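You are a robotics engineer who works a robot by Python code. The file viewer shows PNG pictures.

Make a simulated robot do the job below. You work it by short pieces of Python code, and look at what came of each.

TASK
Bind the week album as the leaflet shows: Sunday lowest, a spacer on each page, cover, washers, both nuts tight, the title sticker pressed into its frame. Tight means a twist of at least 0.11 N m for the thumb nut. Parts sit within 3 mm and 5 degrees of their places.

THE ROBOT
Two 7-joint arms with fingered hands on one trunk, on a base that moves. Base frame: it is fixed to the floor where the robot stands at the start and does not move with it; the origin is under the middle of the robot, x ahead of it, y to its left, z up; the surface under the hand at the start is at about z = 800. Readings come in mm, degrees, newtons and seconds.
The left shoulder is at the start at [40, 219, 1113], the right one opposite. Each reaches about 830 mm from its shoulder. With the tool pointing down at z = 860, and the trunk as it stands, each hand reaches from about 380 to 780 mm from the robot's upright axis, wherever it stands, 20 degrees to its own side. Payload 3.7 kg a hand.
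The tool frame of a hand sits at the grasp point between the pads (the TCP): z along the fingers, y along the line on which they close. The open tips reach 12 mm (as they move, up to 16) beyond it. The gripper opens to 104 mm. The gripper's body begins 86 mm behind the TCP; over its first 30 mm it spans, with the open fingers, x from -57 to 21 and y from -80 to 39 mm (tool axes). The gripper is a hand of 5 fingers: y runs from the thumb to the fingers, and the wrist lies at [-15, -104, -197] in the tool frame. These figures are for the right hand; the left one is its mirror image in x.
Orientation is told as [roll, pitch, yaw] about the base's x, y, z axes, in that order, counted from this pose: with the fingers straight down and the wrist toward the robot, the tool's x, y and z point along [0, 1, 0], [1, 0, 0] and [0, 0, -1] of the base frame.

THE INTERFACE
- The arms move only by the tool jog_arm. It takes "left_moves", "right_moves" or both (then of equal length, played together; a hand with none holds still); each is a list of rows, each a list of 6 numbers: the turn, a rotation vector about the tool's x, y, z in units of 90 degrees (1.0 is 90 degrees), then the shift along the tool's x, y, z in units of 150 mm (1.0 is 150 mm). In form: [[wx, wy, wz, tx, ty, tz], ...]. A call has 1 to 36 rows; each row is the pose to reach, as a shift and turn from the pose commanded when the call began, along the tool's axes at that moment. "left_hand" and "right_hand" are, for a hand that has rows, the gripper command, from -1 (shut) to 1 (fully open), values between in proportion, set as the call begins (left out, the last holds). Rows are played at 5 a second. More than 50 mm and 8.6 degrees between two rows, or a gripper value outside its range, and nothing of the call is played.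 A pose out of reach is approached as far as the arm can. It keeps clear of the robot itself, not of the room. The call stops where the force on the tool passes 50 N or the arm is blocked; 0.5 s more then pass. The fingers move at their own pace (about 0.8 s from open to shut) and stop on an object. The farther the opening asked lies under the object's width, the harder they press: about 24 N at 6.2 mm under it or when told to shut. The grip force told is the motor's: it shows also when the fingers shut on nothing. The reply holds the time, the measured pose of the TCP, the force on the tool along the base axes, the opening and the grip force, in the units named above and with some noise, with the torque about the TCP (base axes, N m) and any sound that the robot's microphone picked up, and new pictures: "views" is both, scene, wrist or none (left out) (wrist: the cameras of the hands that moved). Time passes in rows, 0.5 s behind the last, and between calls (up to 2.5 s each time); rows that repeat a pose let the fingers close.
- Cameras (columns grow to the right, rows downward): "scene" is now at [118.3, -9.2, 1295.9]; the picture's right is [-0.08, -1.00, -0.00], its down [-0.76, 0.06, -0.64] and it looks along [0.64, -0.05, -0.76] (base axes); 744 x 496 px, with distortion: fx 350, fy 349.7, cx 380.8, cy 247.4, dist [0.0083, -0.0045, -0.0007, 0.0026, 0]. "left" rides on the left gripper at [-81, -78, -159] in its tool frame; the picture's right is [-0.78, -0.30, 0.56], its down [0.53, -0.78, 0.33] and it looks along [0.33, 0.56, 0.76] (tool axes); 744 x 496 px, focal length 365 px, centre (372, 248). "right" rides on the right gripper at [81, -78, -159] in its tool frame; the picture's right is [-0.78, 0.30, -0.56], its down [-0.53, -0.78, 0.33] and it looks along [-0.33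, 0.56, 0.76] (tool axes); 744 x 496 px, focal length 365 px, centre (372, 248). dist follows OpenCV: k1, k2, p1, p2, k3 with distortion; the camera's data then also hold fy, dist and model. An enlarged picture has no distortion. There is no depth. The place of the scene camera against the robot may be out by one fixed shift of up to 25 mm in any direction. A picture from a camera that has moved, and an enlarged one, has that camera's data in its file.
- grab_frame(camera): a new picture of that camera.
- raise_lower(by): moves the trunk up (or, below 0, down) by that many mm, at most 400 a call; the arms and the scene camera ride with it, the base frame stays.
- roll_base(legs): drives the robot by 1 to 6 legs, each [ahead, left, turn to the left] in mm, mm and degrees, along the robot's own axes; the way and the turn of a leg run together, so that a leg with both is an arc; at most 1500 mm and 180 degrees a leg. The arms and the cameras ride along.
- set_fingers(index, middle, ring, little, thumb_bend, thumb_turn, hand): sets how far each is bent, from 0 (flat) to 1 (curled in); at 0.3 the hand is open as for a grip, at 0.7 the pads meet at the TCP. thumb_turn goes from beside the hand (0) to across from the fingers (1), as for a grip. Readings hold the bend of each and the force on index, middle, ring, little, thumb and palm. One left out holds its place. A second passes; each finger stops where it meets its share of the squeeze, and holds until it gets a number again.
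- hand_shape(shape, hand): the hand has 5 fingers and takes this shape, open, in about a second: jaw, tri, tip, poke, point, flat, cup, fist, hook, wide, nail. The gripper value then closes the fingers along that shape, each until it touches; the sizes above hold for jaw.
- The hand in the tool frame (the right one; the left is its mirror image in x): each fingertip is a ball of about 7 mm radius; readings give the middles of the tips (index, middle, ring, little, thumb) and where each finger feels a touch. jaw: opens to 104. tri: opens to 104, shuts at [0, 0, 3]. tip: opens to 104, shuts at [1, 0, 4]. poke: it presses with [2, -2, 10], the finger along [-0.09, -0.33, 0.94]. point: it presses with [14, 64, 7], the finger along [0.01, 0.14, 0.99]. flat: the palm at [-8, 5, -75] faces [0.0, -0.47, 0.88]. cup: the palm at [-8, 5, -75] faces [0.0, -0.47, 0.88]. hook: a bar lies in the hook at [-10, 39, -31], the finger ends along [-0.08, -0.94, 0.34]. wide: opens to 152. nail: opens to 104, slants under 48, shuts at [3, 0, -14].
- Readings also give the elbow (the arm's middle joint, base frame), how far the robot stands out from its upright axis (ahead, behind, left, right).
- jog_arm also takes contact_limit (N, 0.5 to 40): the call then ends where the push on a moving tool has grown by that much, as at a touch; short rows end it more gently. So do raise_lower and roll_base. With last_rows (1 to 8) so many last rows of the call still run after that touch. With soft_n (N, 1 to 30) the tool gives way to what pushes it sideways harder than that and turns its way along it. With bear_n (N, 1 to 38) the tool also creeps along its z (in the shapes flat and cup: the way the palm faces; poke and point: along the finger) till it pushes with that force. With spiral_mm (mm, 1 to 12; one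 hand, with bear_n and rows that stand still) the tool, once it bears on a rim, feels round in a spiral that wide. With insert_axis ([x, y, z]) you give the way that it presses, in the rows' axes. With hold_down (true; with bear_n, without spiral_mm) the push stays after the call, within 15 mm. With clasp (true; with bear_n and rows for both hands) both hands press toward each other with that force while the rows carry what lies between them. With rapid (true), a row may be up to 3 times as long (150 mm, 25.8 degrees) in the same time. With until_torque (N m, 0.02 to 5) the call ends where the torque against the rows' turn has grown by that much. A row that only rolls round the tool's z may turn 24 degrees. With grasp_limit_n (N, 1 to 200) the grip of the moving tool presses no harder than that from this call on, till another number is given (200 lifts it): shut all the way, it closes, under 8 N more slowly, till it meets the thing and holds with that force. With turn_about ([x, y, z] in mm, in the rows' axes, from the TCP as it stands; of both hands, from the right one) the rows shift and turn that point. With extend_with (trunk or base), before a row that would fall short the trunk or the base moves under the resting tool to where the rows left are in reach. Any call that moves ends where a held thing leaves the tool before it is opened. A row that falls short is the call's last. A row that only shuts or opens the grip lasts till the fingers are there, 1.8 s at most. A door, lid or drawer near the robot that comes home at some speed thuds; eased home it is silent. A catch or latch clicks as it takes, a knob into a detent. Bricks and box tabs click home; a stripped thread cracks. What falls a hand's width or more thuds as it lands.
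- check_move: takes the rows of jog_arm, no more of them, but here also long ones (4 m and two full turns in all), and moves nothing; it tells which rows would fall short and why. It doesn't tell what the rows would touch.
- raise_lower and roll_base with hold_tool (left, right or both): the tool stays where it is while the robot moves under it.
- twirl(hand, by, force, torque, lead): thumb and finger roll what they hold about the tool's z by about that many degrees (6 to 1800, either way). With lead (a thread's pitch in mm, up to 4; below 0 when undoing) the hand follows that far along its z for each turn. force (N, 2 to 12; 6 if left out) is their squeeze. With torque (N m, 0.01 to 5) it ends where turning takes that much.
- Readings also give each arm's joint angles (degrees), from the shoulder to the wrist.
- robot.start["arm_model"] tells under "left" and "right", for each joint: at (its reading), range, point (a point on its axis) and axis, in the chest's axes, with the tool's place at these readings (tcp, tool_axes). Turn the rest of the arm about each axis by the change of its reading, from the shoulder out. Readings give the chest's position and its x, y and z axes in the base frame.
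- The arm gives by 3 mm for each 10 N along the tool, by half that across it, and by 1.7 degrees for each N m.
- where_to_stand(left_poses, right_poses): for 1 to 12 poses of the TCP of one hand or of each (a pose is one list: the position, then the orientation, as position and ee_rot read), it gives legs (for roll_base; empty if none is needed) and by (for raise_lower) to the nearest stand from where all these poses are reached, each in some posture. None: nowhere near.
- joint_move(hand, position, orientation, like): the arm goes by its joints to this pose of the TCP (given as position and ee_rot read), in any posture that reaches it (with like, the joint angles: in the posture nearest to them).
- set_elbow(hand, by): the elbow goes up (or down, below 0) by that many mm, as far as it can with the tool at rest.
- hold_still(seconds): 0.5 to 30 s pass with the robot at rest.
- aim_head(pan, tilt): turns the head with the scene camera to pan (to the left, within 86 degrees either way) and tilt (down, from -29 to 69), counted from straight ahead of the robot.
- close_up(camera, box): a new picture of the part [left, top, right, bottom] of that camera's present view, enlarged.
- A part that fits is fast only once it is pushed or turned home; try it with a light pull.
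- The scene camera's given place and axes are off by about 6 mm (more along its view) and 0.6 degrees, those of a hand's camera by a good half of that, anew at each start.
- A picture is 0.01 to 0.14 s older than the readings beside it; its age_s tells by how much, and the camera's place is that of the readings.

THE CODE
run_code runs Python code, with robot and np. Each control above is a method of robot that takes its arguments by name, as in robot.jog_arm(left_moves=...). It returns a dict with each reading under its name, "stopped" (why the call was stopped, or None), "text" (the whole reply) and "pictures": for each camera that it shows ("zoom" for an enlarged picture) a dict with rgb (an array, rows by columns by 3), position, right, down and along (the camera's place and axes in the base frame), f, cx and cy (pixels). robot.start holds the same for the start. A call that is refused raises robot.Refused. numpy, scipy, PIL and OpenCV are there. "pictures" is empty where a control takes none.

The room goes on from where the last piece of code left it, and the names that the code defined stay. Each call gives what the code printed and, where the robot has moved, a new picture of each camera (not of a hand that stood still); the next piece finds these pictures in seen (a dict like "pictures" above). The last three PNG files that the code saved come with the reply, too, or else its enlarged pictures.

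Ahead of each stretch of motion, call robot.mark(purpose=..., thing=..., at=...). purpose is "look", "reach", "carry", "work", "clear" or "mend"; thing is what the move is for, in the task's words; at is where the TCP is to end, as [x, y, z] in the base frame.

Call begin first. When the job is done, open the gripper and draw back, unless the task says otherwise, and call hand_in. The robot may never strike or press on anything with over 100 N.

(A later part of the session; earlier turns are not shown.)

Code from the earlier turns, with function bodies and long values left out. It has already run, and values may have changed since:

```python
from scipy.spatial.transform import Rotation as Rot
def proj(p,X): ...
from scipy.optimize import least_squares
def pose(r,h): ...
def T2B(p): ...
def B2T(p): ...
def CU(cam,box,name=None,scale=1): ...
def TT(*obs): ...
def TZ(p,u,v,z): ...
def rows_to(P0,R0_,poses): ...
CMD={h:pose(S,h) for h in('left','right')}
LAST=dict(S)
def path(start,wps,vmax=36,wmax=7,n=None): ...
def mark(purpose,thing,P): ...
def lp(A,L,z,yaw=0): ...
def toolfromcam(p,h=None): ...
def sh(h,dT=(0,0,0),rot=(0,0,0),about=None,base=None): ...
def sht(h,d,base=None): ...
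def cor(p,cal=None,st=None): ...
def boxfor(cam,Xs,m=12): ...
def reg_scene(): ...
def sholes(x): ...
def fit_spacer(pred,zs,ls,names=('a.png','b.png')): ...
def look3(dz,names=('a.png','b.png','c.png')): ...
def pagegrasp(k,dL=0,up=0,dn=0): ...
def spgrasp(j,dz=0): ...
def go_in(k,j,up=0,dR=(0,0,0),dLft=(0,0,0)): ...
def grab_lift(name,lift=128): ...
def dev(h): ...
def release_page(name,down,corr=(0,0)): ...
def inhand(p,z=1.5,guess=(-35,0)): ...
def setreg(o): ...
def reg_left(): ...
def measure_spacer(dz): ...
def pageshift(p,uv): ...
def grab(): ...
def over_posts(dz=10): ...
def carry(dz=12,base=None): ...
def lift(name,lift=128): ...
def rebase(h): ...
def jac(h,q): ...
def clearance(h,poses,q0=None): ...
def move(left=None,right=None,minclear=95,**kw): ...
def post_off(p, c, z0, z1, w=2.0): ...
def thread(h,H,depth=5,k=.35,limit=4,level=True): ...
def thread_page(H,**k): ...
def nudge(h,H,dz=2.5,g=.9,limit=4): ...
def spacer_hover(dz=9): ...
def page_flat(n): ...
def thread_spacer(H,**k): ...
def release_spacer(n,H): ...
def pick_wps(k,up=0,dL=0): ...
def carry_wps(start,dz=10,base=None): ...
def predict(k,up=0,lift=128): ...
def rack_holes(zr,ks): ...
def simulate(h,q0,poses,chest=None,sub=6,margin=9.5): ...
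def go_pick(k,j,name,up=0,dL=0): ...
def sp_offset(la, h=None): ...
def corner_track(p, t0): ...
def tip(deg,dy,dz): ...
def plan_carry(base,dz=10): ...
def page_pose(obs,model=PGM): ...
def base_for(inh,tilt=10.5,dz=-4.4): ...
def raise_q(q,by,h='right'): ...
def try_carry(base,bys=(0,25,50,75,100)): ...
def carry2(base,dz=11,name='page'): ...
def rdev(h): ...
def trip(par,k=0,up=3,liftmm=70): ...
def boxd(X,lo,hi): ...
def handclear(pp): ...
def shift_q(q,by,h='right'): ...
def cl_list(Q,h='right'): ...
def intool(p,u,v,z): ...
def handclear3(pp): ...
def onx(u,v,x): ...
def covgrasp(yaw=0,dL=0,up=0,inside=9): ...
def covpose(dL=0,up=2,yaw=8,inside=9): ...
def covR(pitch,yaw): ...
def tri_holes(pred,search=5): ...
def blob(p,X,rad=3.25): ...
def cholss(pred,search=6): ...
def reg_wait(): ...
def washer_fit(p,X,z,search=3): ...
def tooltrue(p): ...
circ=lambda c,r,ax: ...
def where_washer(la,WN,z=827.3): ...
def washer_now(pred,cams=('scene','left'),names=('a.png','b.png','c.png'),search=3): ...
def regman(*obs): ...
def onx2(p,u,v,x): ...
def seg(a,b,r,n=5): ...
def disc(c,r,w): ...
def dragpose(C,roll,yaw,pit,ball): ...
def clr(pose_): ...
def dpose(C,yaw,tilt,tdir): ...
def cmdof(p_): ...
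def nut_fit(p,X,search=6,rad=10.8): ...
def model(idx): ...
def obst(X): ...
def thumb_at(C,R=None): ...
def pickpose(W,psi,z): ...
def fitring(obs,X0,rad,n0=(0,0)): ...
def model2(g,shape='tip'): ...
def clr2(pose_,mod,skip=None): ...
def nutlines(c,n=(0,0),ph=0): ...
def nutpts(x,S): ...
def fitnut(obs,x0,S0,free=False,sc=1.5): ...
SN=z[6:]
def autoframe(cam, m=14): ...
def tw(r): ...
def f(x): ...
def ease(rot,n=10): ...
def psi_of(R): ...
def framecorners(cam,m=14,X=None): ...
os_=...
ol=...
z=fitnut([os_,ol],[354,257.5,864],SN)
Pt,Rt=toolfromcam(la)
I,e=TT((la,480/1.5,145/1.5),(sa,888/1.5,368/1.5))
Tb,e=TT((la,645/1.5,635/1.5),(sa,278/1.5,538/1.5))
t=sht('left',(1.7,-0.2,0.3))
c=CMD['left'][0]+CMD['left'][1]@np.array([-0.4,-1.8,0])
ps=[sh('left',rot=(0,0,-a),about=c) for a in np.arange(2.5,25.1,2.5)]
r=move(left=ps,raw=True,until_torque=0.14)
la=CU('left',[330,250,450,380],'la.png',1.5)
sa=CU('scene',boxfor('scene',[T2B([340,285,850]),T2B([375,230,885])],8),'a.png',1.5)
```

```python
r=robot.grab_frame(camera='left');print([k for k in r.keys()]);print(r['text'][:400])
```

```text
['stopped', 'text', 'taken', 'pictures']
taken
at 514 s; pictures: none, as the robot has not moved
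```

```python
c=CMD['left'][0]+CMD['left'][1]@np.array([-1.5,-1.3,0])
ps=[sh('left',rot=(0,0,-a),about=c) for a in (1,2,3,4,5,6)]
r=move(left=ps,raw=True,until_torque=0.05)
tw(r)
la=CU('left',[330,250,450,380],'la.png',1.5)
sa=CU('scene',boxfor('scene',[T2B([340,285,850]),T2B([375,230,885])],8),'a.png',1.5)
rb=CU('right',[285,350,325,390],'ra.png',1.5)
```

```text
t 515.9 stopped stopped in row 5 (left hand): the held thing left the tool; the commanded pose is now the measured one chest [0.7, -1.2, 1114.0]
left T [361.66 250.07 868.4 ] err [0. 0. 0.] [0. 0. 0.] F [ 5.21 -5.73  2.2 ] M [-0.03 -0.01  0.03] gap 2.7 gf 24.2 [12.9, 0.0, 0.0, 0.1, 0.0, 0.1]
   q [100.3, 56.9, -112.6, 110.0, 119.0, -46.3, -49.0] elb [ 109.  515. 1141.] tips [[-4.4, -6.0, -1.3], [8.0, -2.1, -58.6], [24.7, -3.7, -66.1], [36.5, -6.0, -70.7], [4.5, 6.1, -4.3]]
  >> left_touch: [[-3.2, -4.0, -3.7], -, -, -, -]
  >> stopped in row 5 (left hand): the held thing left the tool; the commanded pose is now the measured one
STOP: stopped in row 5 (left hand): the held thing left the tool; the commanded pose is now the measured one
clock: 515.9
left_position: [410.6, 157.3, 868.4]
left_ee_rot: [-0.2, -0.5, -86.3]
left_force: [3.7, -6.8, 2.2]
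left_moment: [-0.03, 0.0, 0.03]
left_finger_gap: 2.7
left_gripper_force: 24.2
left_shape: tip
left_finger forces: [12.9, 0.0, 0.0, 0.1, 0.0, 0.1]
left_fingertips: [[-4.4, -6.0, -1.3], [8.0, -2.1, -58.6], [24.7, -3.7, -66.1], [36.5, -6.0, -70.7], [4.5, 6.1, -4.3]]
left_touch: [[-3.2, -4.0, -3.7], -, -, -, -]
left joints allow a turn about the tool's z of: [160.0, -30.0]
stops so far: 1
stopped in row 5 (left hand): the held thing left the tool; the commanded pose is now the measured one
at 516 s; pictures: scene, left, la.png, a.png, ra.png
```

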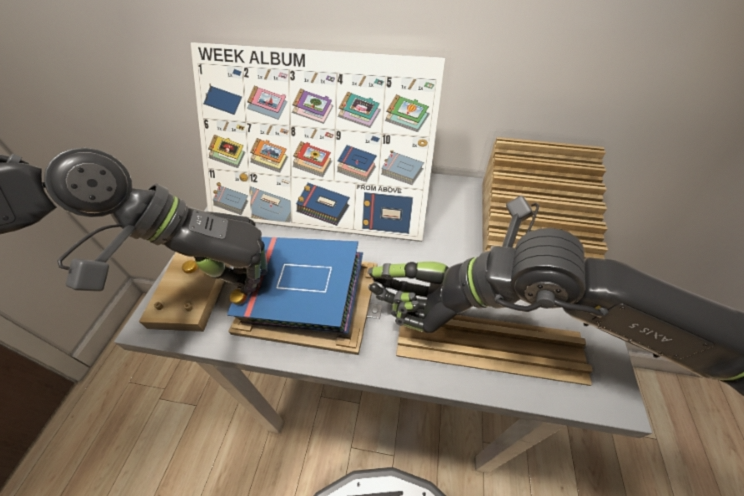

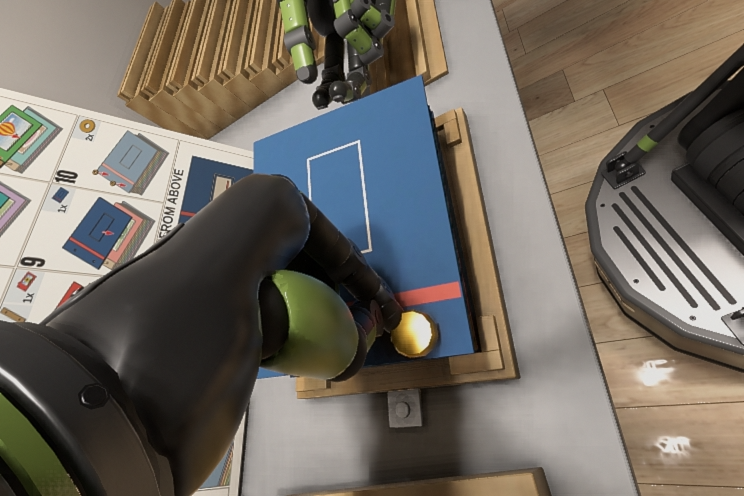

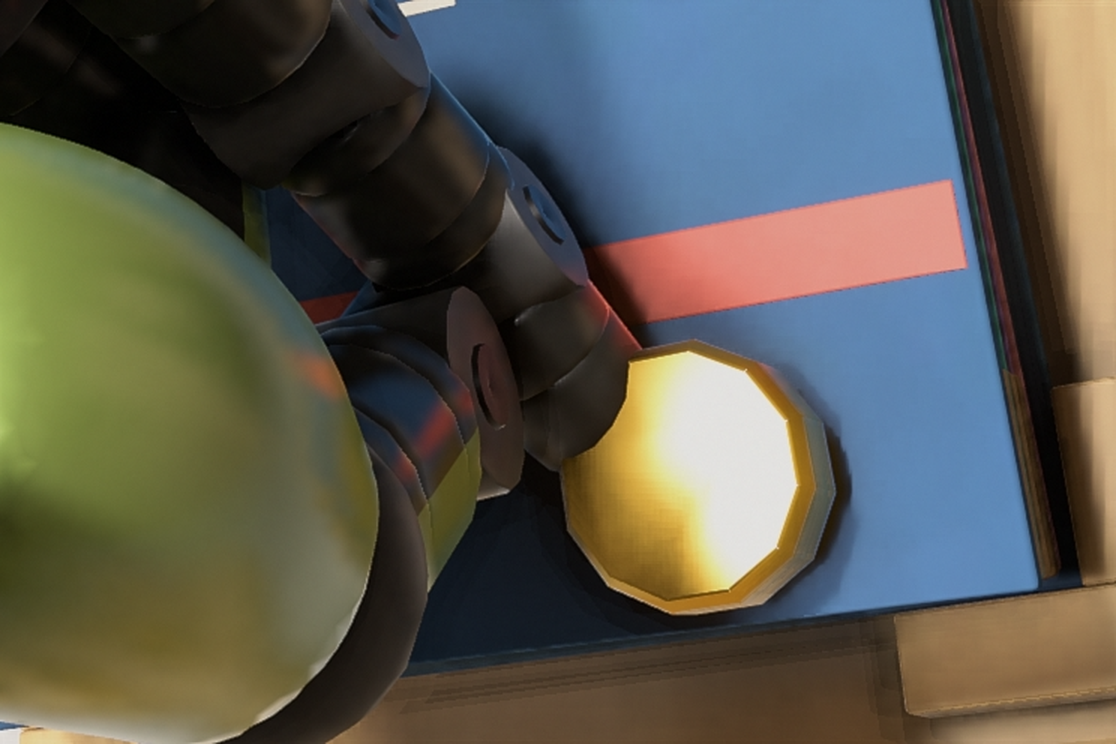

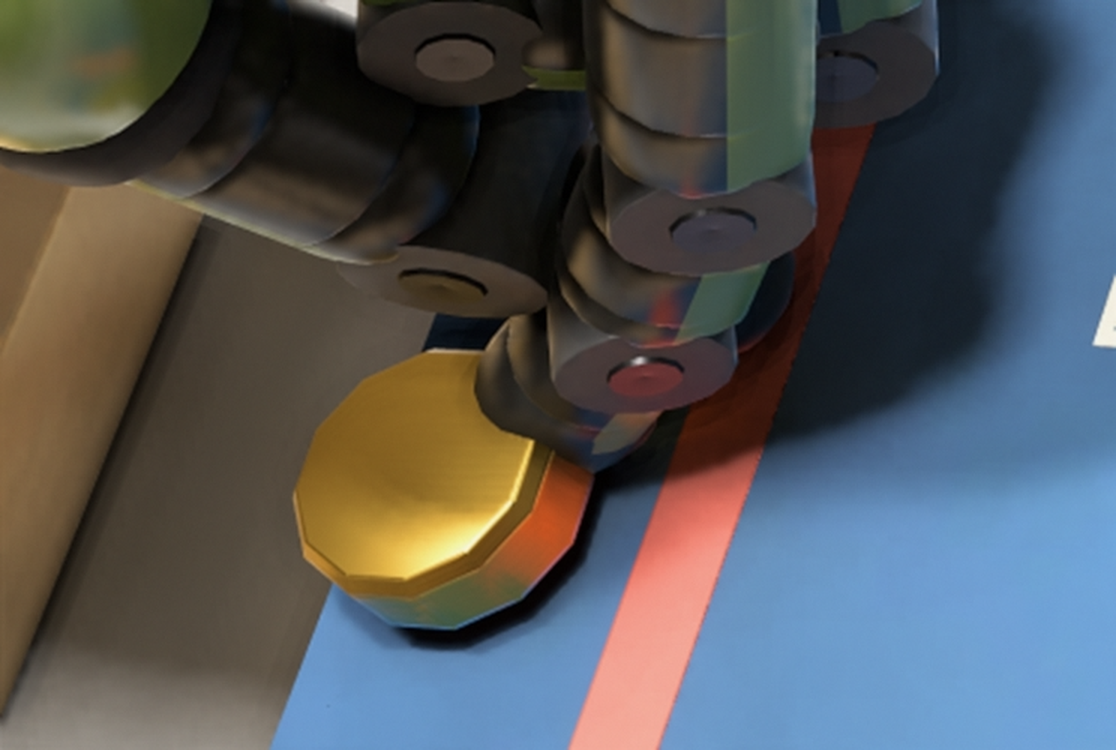

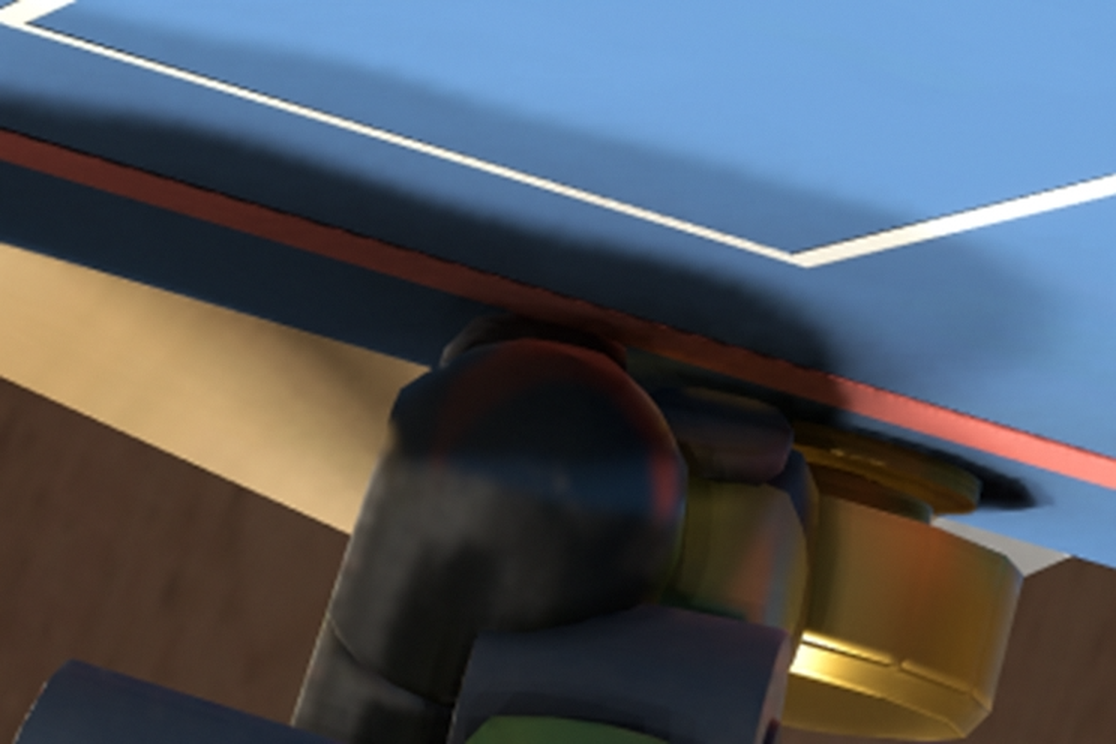

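```python
print(LAST['left_bend'])
p=reg_scene()
s1=CU('scene',[215,215,395,360],'s1.png',1.6)
ra=CU('right',[200,130,440,400],'ra.png',1.6)
lb=CU('left',[250,280,560,420],'lb.png',1.6)
```

```text
[0.74, 1.0, 1.0, 1.0, 0.73, 1.0]
scene reg [ 0.    0.06 -0.03 -0.01 -0.   -0.  ] {'c2': 0.3, 'c3': 0.1, 'jNL': 0.1}
at 516 s; pictures: s1.png, ra.png, lb.png
```

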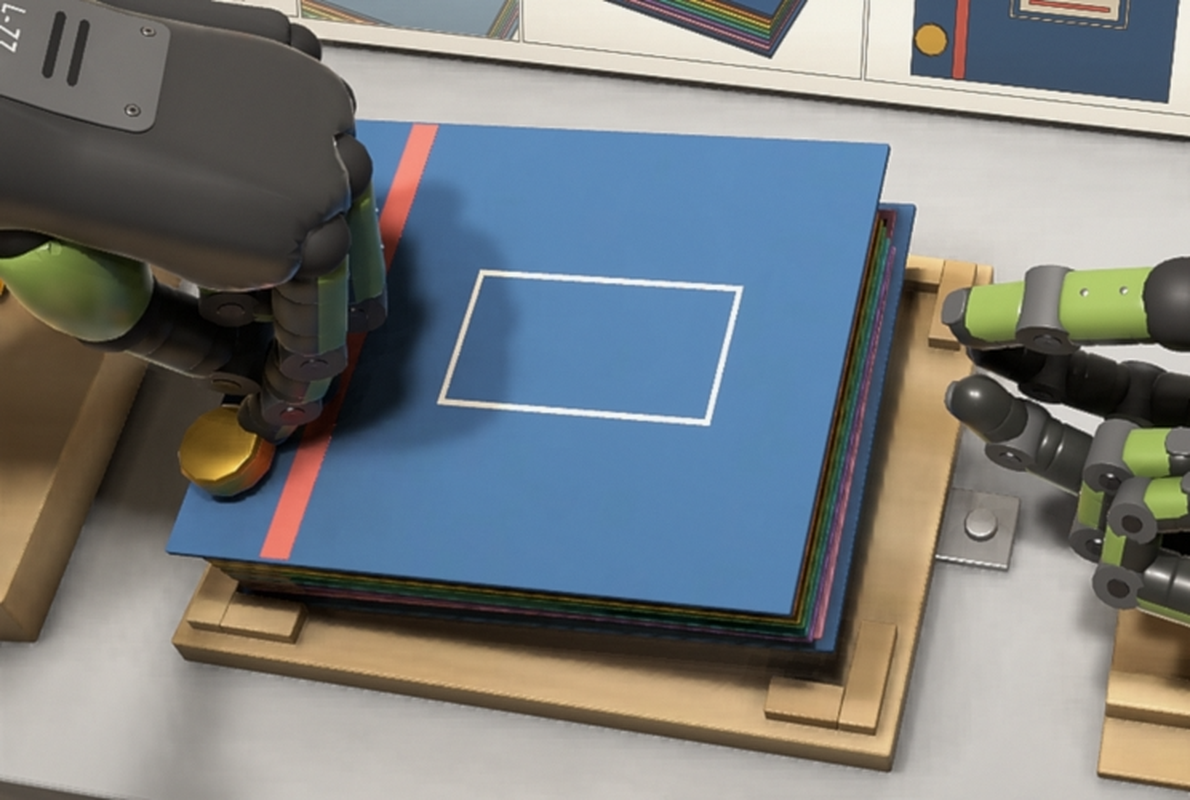

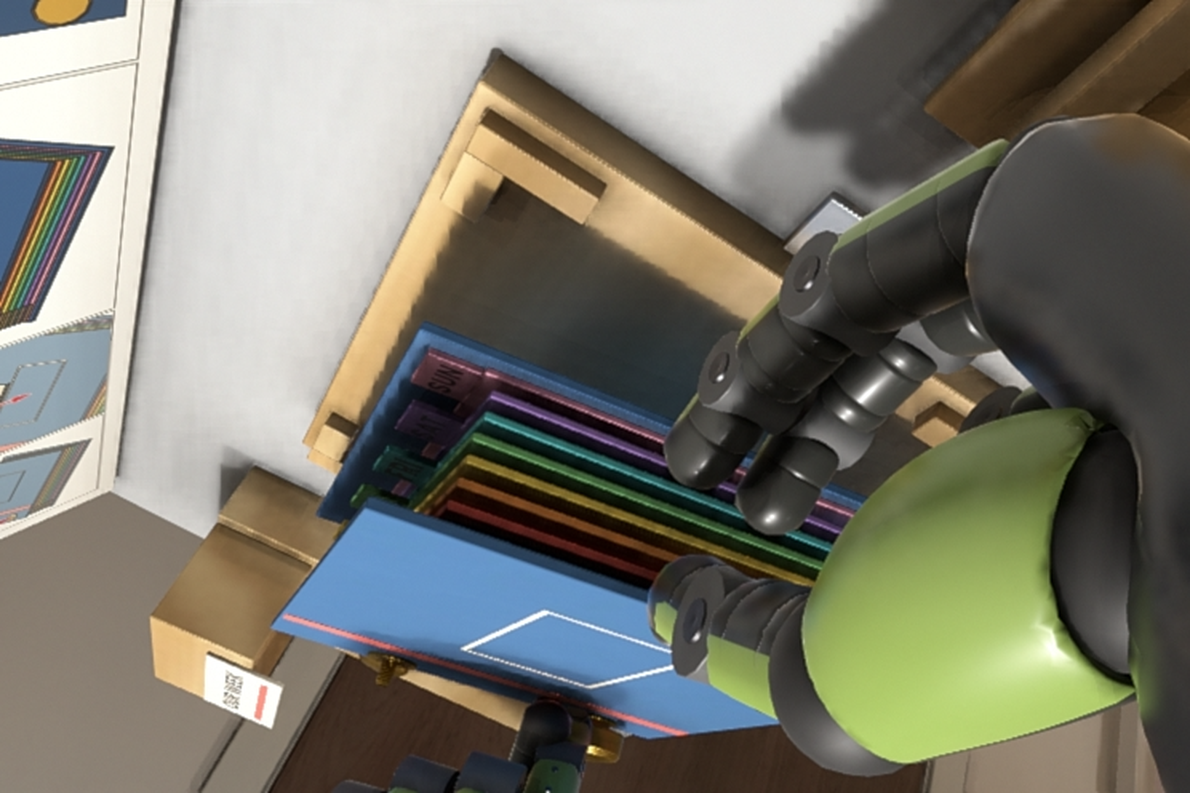

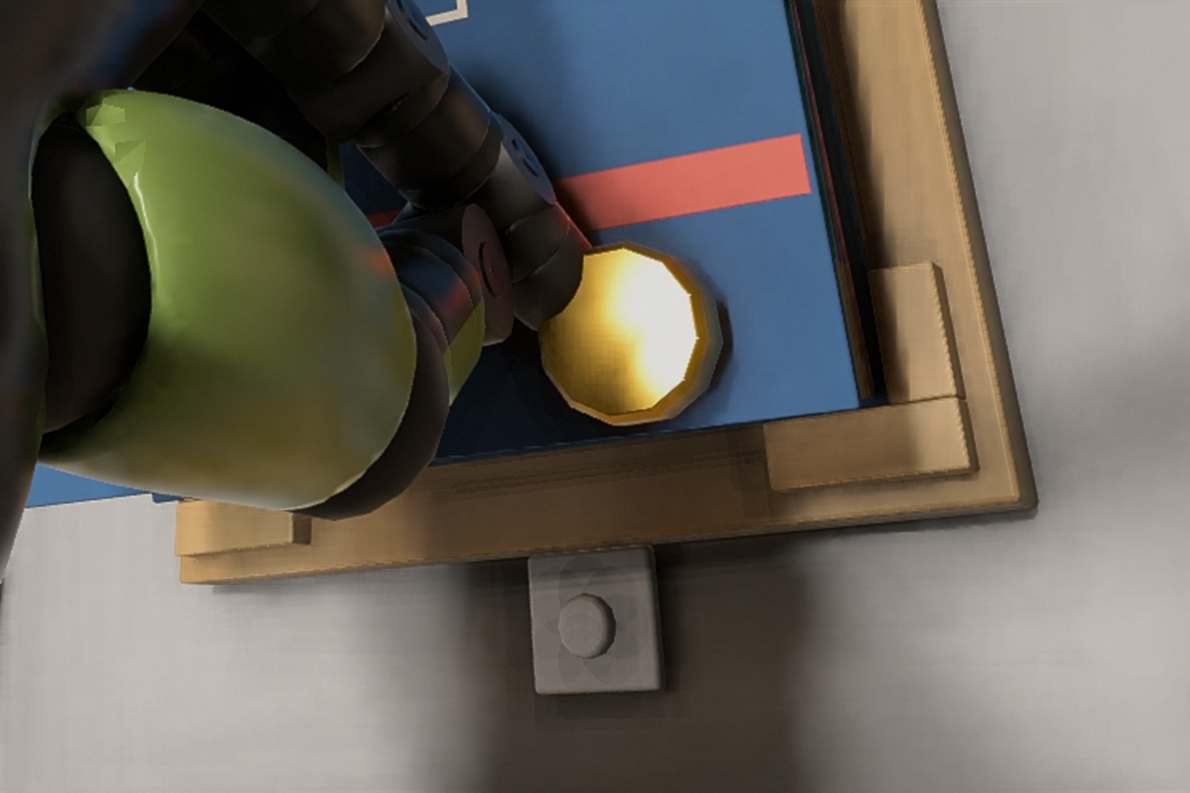

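```python
SEAT={'fTL':[414.1,205.3,853.7],'fTR':[412.5,128.95,853.8],'fBR':[372.5,129.9,853.5],'fBL':[374.0,206.25,853.5],'BL':[328.8,269.2,852.5],'TR':[458.3,97,853.1],'BR':[325.4,98.5,853.4]}
uvs={'fTL':(480,269),'fTR':(743,286),'fBR':(710,425),'fBL':(437,404),'BL':(166,549),'TR':(888,144),'BR':(795,611)}
uvr={'fTL':(461,650),'fTR':(545,610),'fBL':(589,688),'TR':(368,505)}
piv=np.array([329,268.5,812.])
def f(x):
    Rr=Rot.from_rotvec(np.radians(x[3:]));g=lambda n:T2B(Rr.apply(np.array(SEAT[n])-piv)+piv+x[:3])
    return np.r_[np.concatenate([proj(cor(s1),g(n))-np.array(u)/1.6 for n,u in uvs.items()]),.25*np.concatenate([proj(cor(ra),g(n))-np.array(u)/1.6 for n,u in uvr.items()])]
s=least_squares(f,[0,0,0,-8,-10,0]);print(s.x,s.fun.round(1))
Rr=Rot.from_rotvec(np.radians(s.x[3:]))
P,R=pose(LAST,'left');ib=B2T(P+R@np.array(LAST['left_fingertips'][0]));print('index',ib,'thumb',B2T(P+R@np.array(LAST['left_fingertips'][4])))
N0=np.array([353.8,257.3,865]);print('nut now',Rr.apply(N0-piv)+piv+s.x[:3])
print('index in seated frame',Rr.inv().apply(ib-piv-s.x[:3])+piv)
```

```text
[ 0.64  0.64  0.71 -7.31 -9.31  1.05] [-0.  -0.1  0.7 -0.1  0.1 -0.4 -0.1 -0.8  0.1  1.   0.   0.5 -0.6  0.6 -0.5  0.2 -0.6 -0.1 -0.2  0.5 -0.9 -0.3]
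index [355.67 254.49 869.66] thumb [367.78 245.64 872.74]
nut now [345.59 265.37 869.99]
index in seated frame [363.39 246.47 861.68]
at 516 s; pictures: none, as the robot has not moved
```

```python
CMD['left']=pose(LAST,'left')
ib0=Rr.inv().apply(ib-piv-s.x[:3])
def arc(f):
    return Rot.from_rotvec(np.radians(s.x[3:])*(1-f)).apply(ib0)+piv+s.x[:3]*(1-f)-ib
ps=[sh('left',arc(f)*[1,1,.85]) for f in np.linspace(0,.75,10)[1:]]
mark('mend','album',sh('left',arc(1))[0])
print(robot.check_move(left_moves=rows_to(*CMD['left'],ps))['text'])
B0=CMD['left']
r=move(left=ps,raw=True)
s1=CU('scene',[215,215,395,360],'s1.png',1.6)
ra=CU('right',[200,130,440,400],'ra.png',1.6)
```

```text
every row is in reach
left fingertips at the last pose, as now bent (base frame): [[409.0, 158.0, 861.0], [422.0, 156.0, 920.0], [439.0, 159.0, 927.0], [450.0, 162.0, 931.0], [418.0, 147.0, 866.0]]
t 518.3 stopped None chest [0.6, -1.5, 1114.0]
left T [368.22 243.43 863.1 ] err [ 0.64 -0.55 -0.39] [ 0.1   0.03 -0.  ] F [ 3.89 -6.67  2.6 ] M [ 0.   -0.02  0.02] gap 0.0 gf 23.7 [12.0, 0.0, 0.0, 0.0, 0.1, 0.0]
   q [99.4, 55.3, -112.4, 108.9, 118.8, -45.6, -48.6] elb [ 116.  512. 1139.] tips [[-3.5, -6.5, 0.0], [8.0, -2.1, -58.6], [24.7, -3.7, -66.1], [36.5, -6.0, -70.7], [4.5, 6.5, -3.8]]
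  >> left_touch: [[-3.9, -6.0, -1.6], -, -, -, -]
at 518 s; pictures: scene, left, s1.png, ra.png
```

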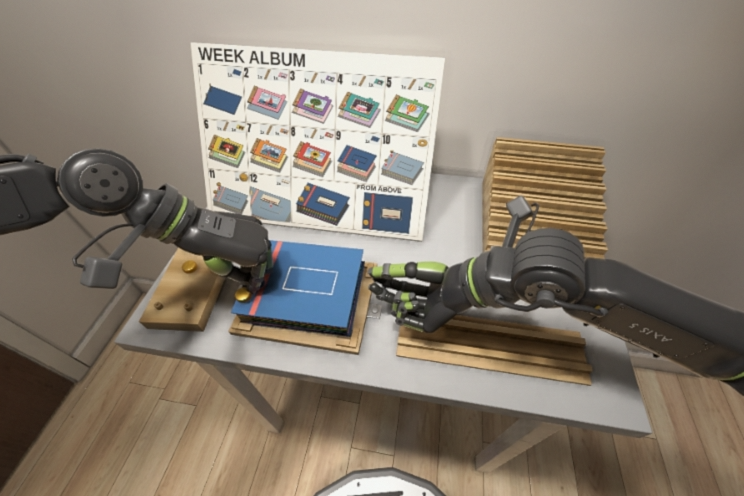

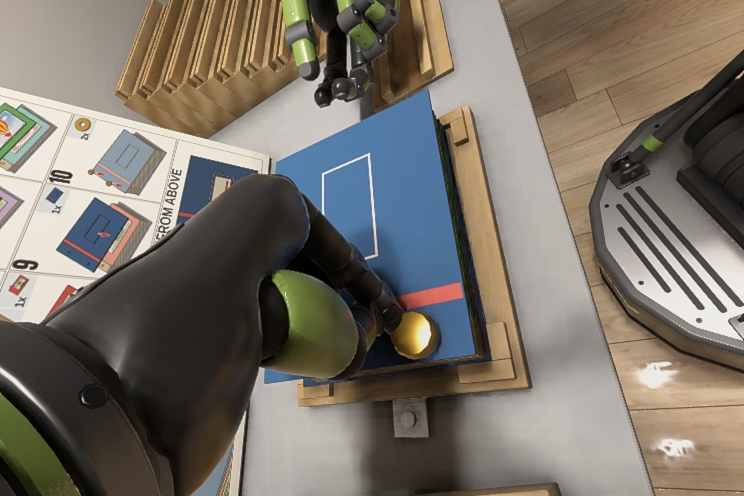

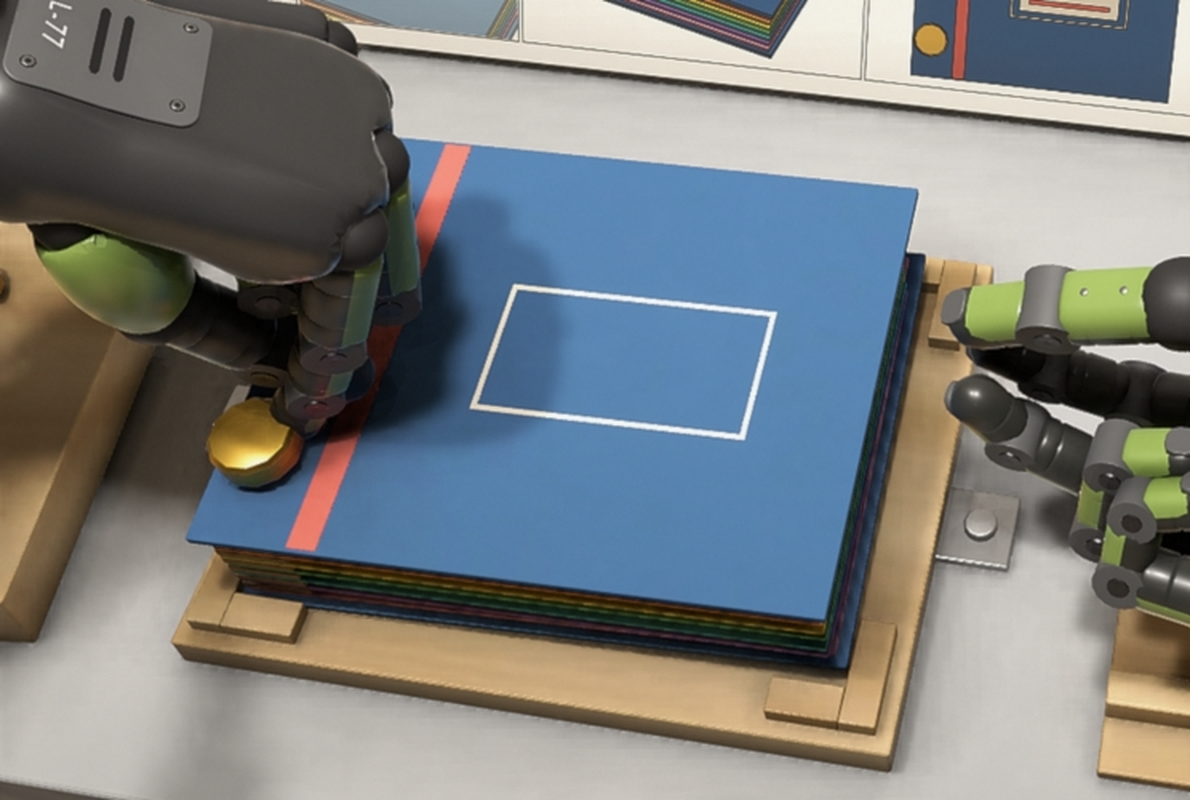

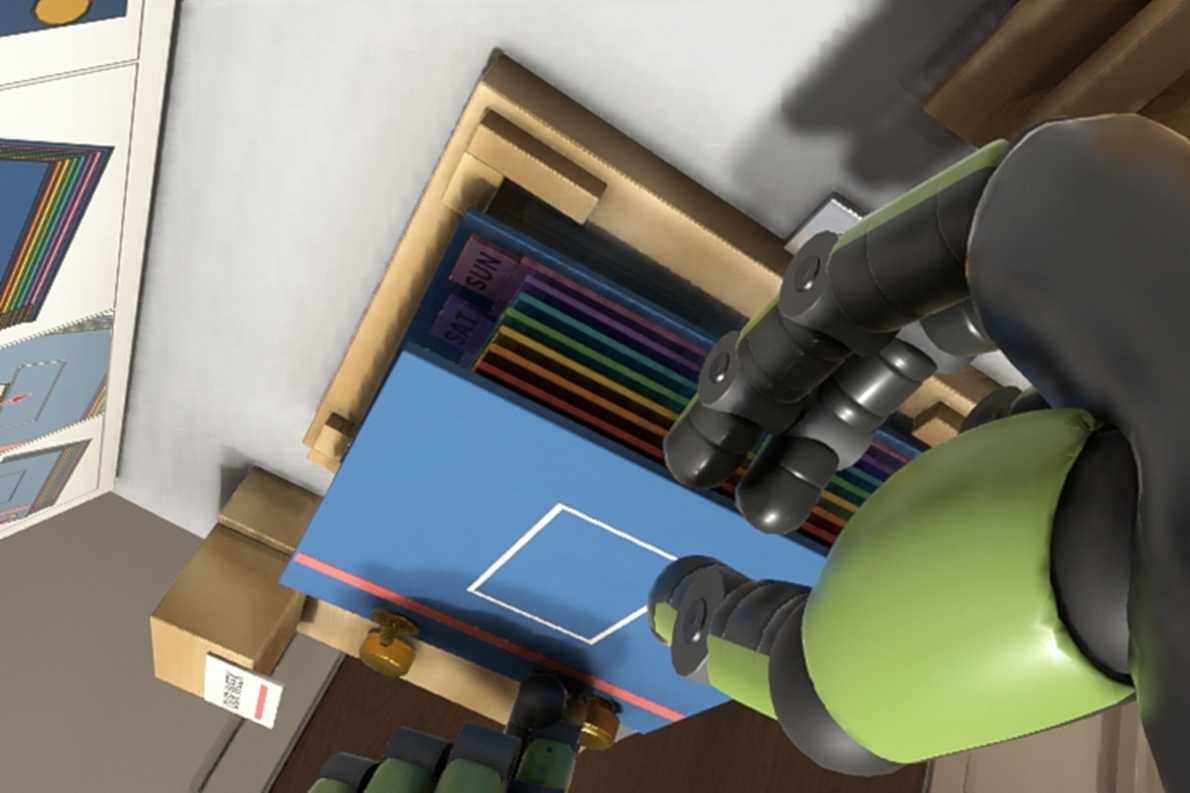

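```python
p=reg_scene()
s1=CU('scene',[215,215,395,360])
uvs={'fTL':(513,284),'fTR':(777,312),'fBR':(745,439),'fBL':(470,408),'BL':(187,538),'TR':(918,188),'BR':(826,618)}
uvr={'fTL':(467,590),'fTR':(559,504),'fBL':(592,644),'TR':(402,350)}
s=least_squares(f,[0,0,0,-3,-3,0]);print(s.x,s.fun.round(1))
lb=CU('left',[250,330,380,420],'lb.png',1.5)
rc=CU('right',[250,140,350,240],'rc.png',1.5)
s3=CU('scene',[325,315,385,360],'s3.png',1.5)
```

```text
scene reg [-0.02  0.07 -0.04 -0.01 -0.    0.  ] {'c1': 0.8, 'c2': 0.3, 'c3': 0.2, 'jNL': 0.2}
[ 1.08  0.52 -0.38 -1.88 -3.69  1.5 ] [ 0.7 -0.3  0.2 -0.2 -0.8  0.1 -0.4 -0.3  0.4  0.3 -0.5  0.7  0.5 -0.1 -0.3  0.1 -0.3  0.3 -0.3  0.2  0.1  0.3]
at 518 s; pictures: lb.png, rc.png, s3.png
```

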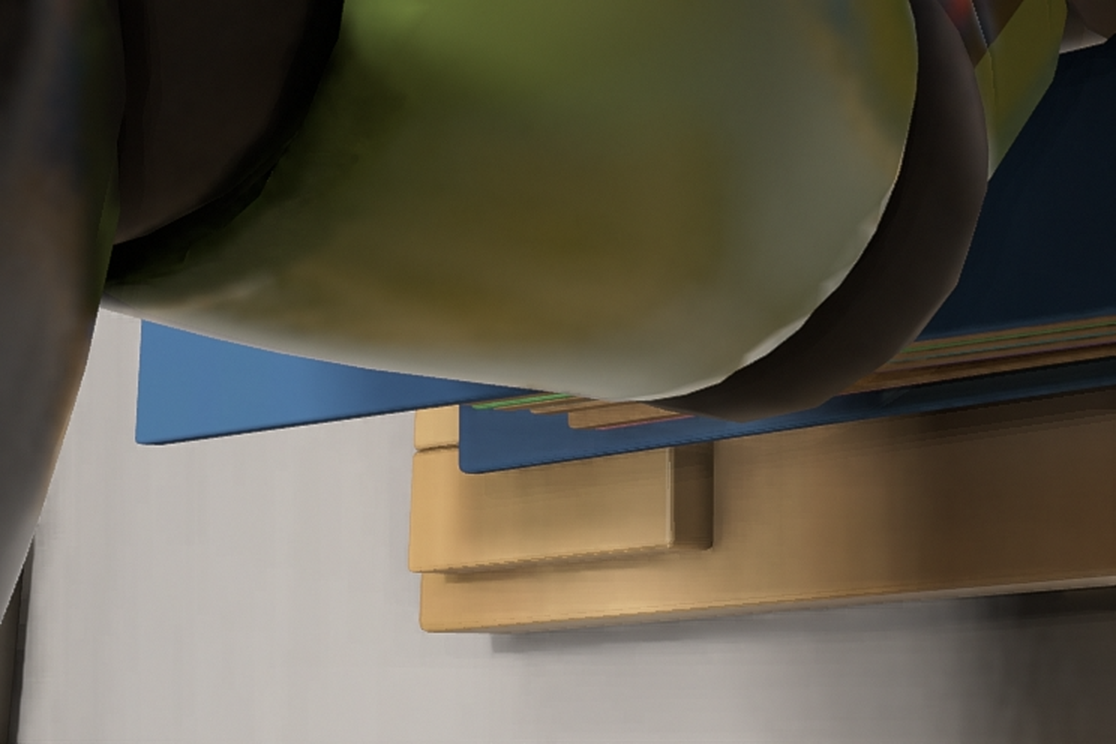

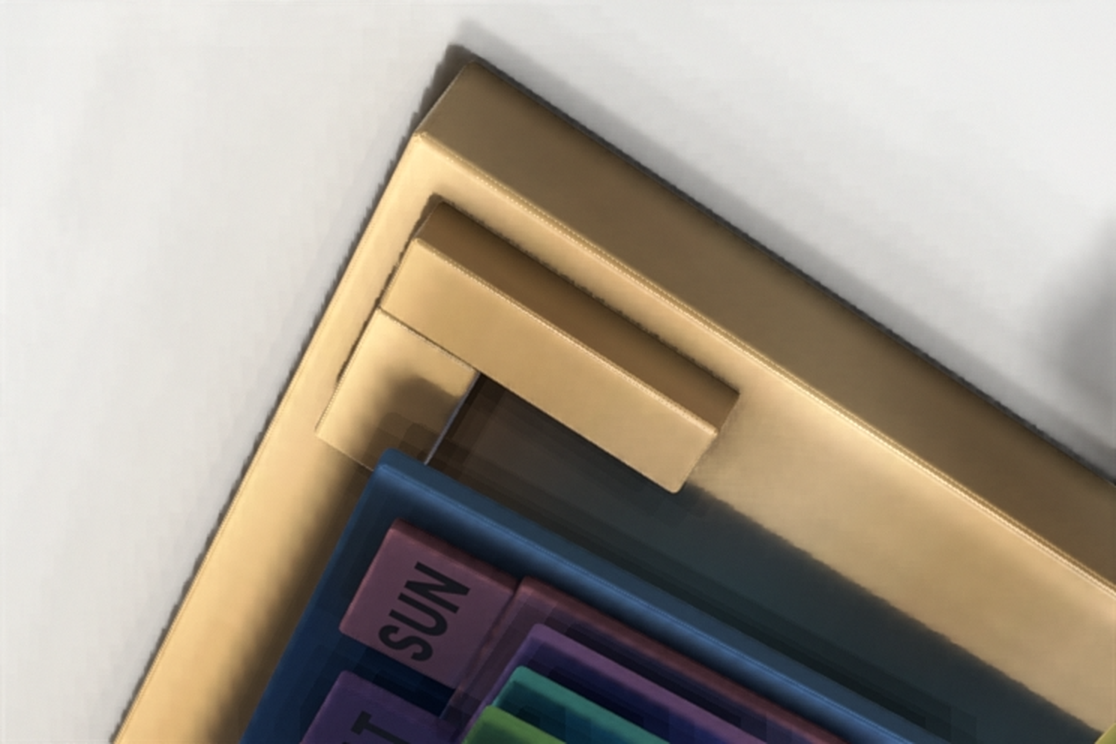

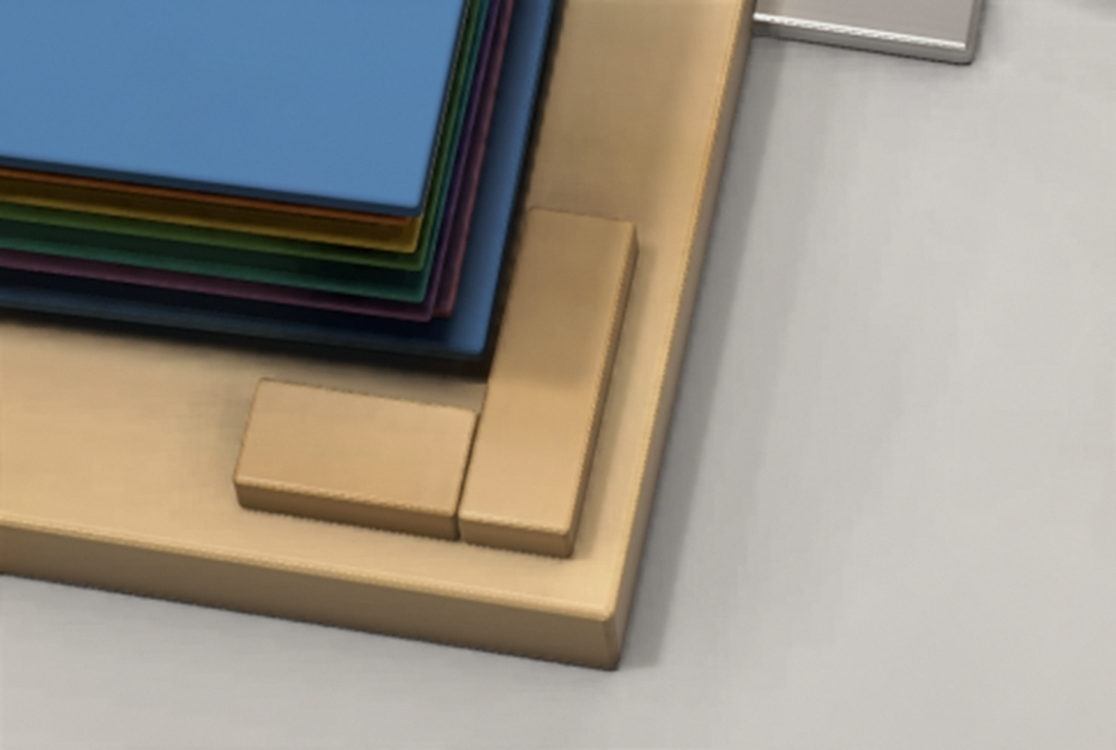

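```python
d=[(-.3,-1,-.2),(-.6,-2,-.4),(-.8,-3,-.6),(-.6,-4,-.7),(.5,-4.5,-.8),(1.7,-4.8,-.8),(3,-5.1,-.8),(4.3,-5.4,-.7),(5.6,-6,-.5),(7,-7,0),(8.5,-8.5,1),(10,-10,3)]
ps=[sh('left',x) for x in d]
r=move(left=ps,raw=True)
p=reg_scene()
s1=CU('scene',[215,215,395,360],'s1.png',1.6)
lb=CU('left',[250,320,400,430],'lb.png',1.5)
rc=CU('right',[250,140,350,240],'rc.png',1.5)
```

```text
t 521.2 stopped None chest [2.0, -0.1, 1114.0]
left T [374.83 237.02 866.  ] err [-2.75  3.04 -0.49] [0.07 0.13 0.1 ] F [1.02 0.04 0.5 ] M [-0.01 -0.02  0.01] gap 0.0 gf 17.6 [0.1, 0.0, 0.0, 0.1, 0.0, 0.0]
   q [99.1, 53.2, -111.7, 107.7, 118.6, -45.6, -47.3] elb [ 126.  507. 1140.] tips [[-5.5, -13.2, -3.2], [8.0, -1.1, -58.9], [24.7, -3.7, -66.1], [36.5, -6.0, -70.7], [5.3, 7.4, -4.9]]
scene reg [ 0.06  0.07 -0.01 -0.01  0.   -0.  ] {'c1': 0.1, 'c2': 0.1, 'c3': 0.1, 'jNL': 0.1}
at 523 s; pictures: scene, left, s1.png, lb.png, rc.png
```

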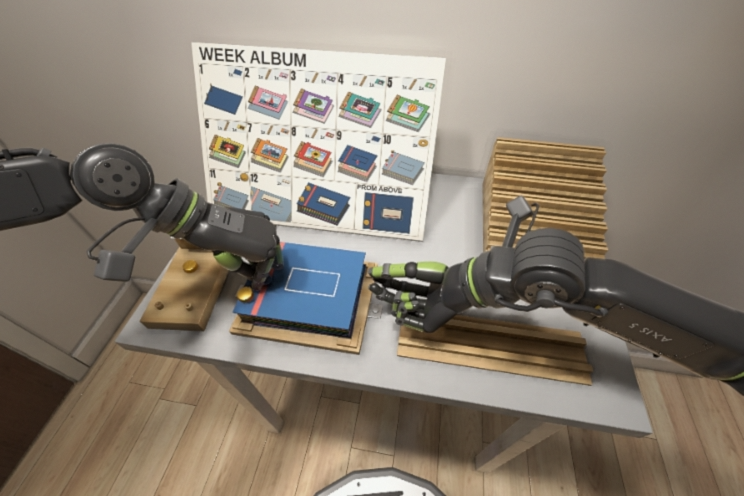

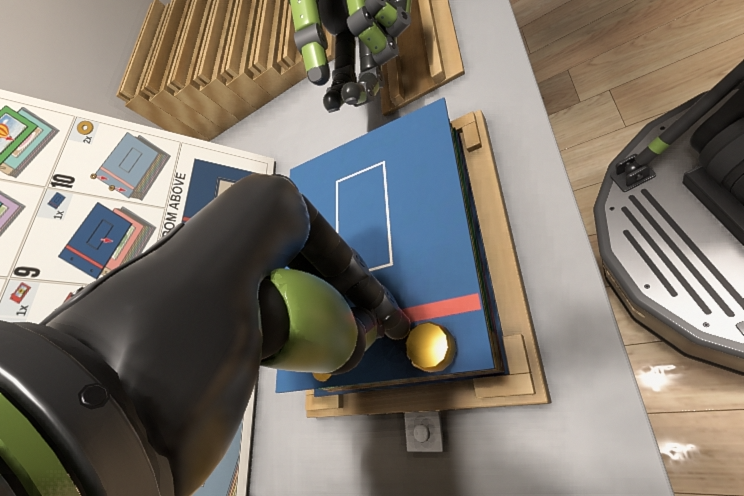

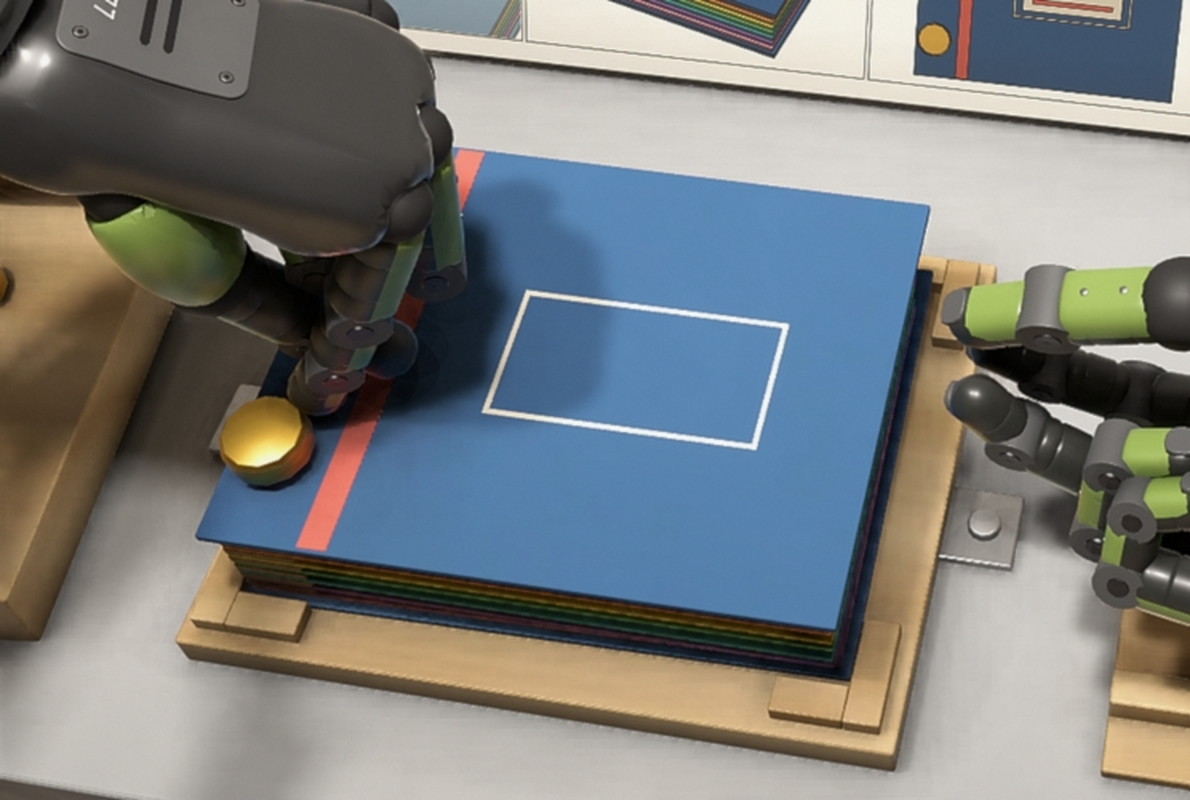

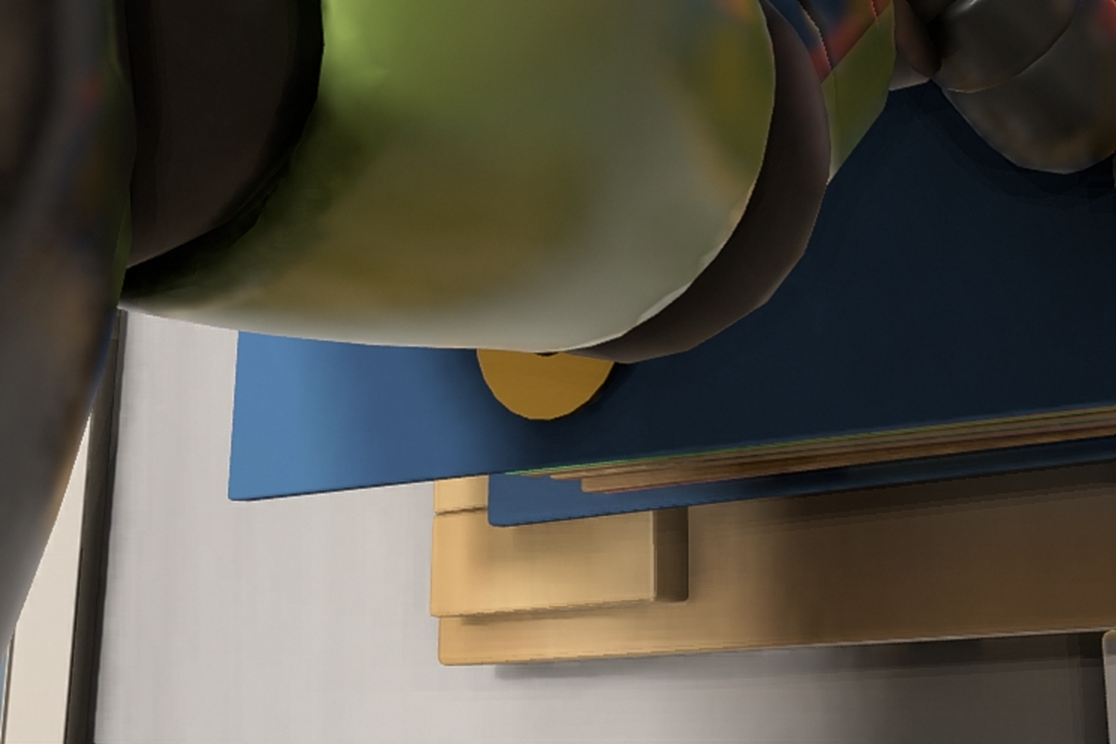

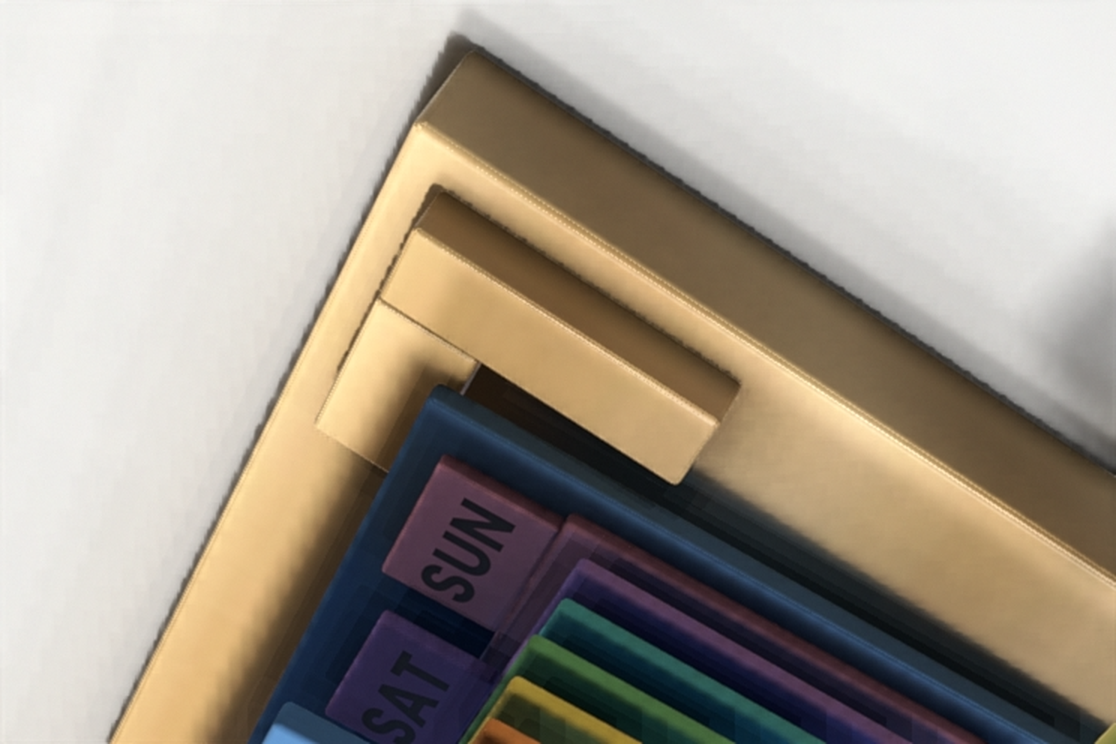

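```python
uvs={'fTL':(526,290),'fTR':(789,324),'fBR':(756,450),'fBL':(481,412),'BL':(196,537),'TR':(929,205),'BR':(836,629)}
uvr={}
def f(x):
    Rr=Rot.from_rotvec(np.radians(x[3:]));g=lambda n:T2B(Rr.apply(np.array(SEAT[n])-piv)+piv+x[:3])
    return np.r_[np.concatenate([proj(cor(s1),g(n))-np.array(u)/1.6 for n,u in uvs.items()]),x[2]*2]
s=least_squares(f,[0,0,0,0,-3,0]);print(s.x,s.fun.round(1))
Rr=Rot.from_rotvec(np.radians(s.x[3:]));E=Rr.apply(np.array([459.3,150,853.2])-piv)+piv+s.x[:3];print('far edge',E)
print('reading-CMD',B2T(pose(LAST,'left')[0]-CMD['left'][0]),psi_of(CMD['left'][1]))
def lean(pose_,ang,axis=(0,-1,0)): return (pose_[0],Rot.from_rotvec(np.radians(T2B(np.array(axis,float)*ang))).as_matrix()@pose_[1])
tg=lean(lp(478,150,860,5),12)
m=model2(4);X=B2T(tg[0]+m[0]@tg[1].T);k=np.argsort(-(X[:,0]+m[1]))[:3];print(X[k],m[1][k]);print(B2T(tg[1][:,2]))
wps=[sh('left',(6,-6,16)),lean(lp(440,180,890,10),7),lean(lp(477,151,880,5),12),tg]
pp=path(CMD['left'],wps);print(len(pp),robot.check_move(left_moves=rows_to(*CMD['left'],pp))['text'])
print(B2T(pose(LAST,'right')[0]+np.array(LAST['right_fingertips'])@pose(LAST,'right')[1].T))
print('leaflet',TZ(s1,1000/1.6,116/1.6,802))
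```

```text
[ 0.55  0.29 -0.06 -0.36 -2.82  1.1 ] [ 0.2 -0.2  0.2 -0.2 -0.6 -0.2 -0.3  0.2 -0.1  0.   0.2  0.2  0.5  0.1 -0.1]
far edge [459.89 153.06 860.28]
reading-CMD [-2.75  3.04 -0.49] 17.400000000000006
[[521.14 138.51 908.09]
 [521.03 142.49 906.97]
 [520.78 135.59 911.01]] [2. 2. 2.]
[ 0.21 -0.   -0.98]
7 every row is in reach
left fingertips at the last pose, as now bent (base frame): [[496.0, 45.0, 858.0], [497.0, 41.0, 909.0], [513.0, 41.0, 919.0], [522.0, 41.0, 928.0], [504.0, 32.0, 860.0]]
[[405.81  70.56 872.51]
 [387.77  72.79 871.44]
 [364.89  17.6  894.62]
 [353.11  12.15 896.2 ]
 [395.74  72.51 898.29]]
leaflet [548.33  93.87 802.  ]
at 523 s; pictures: scene
```

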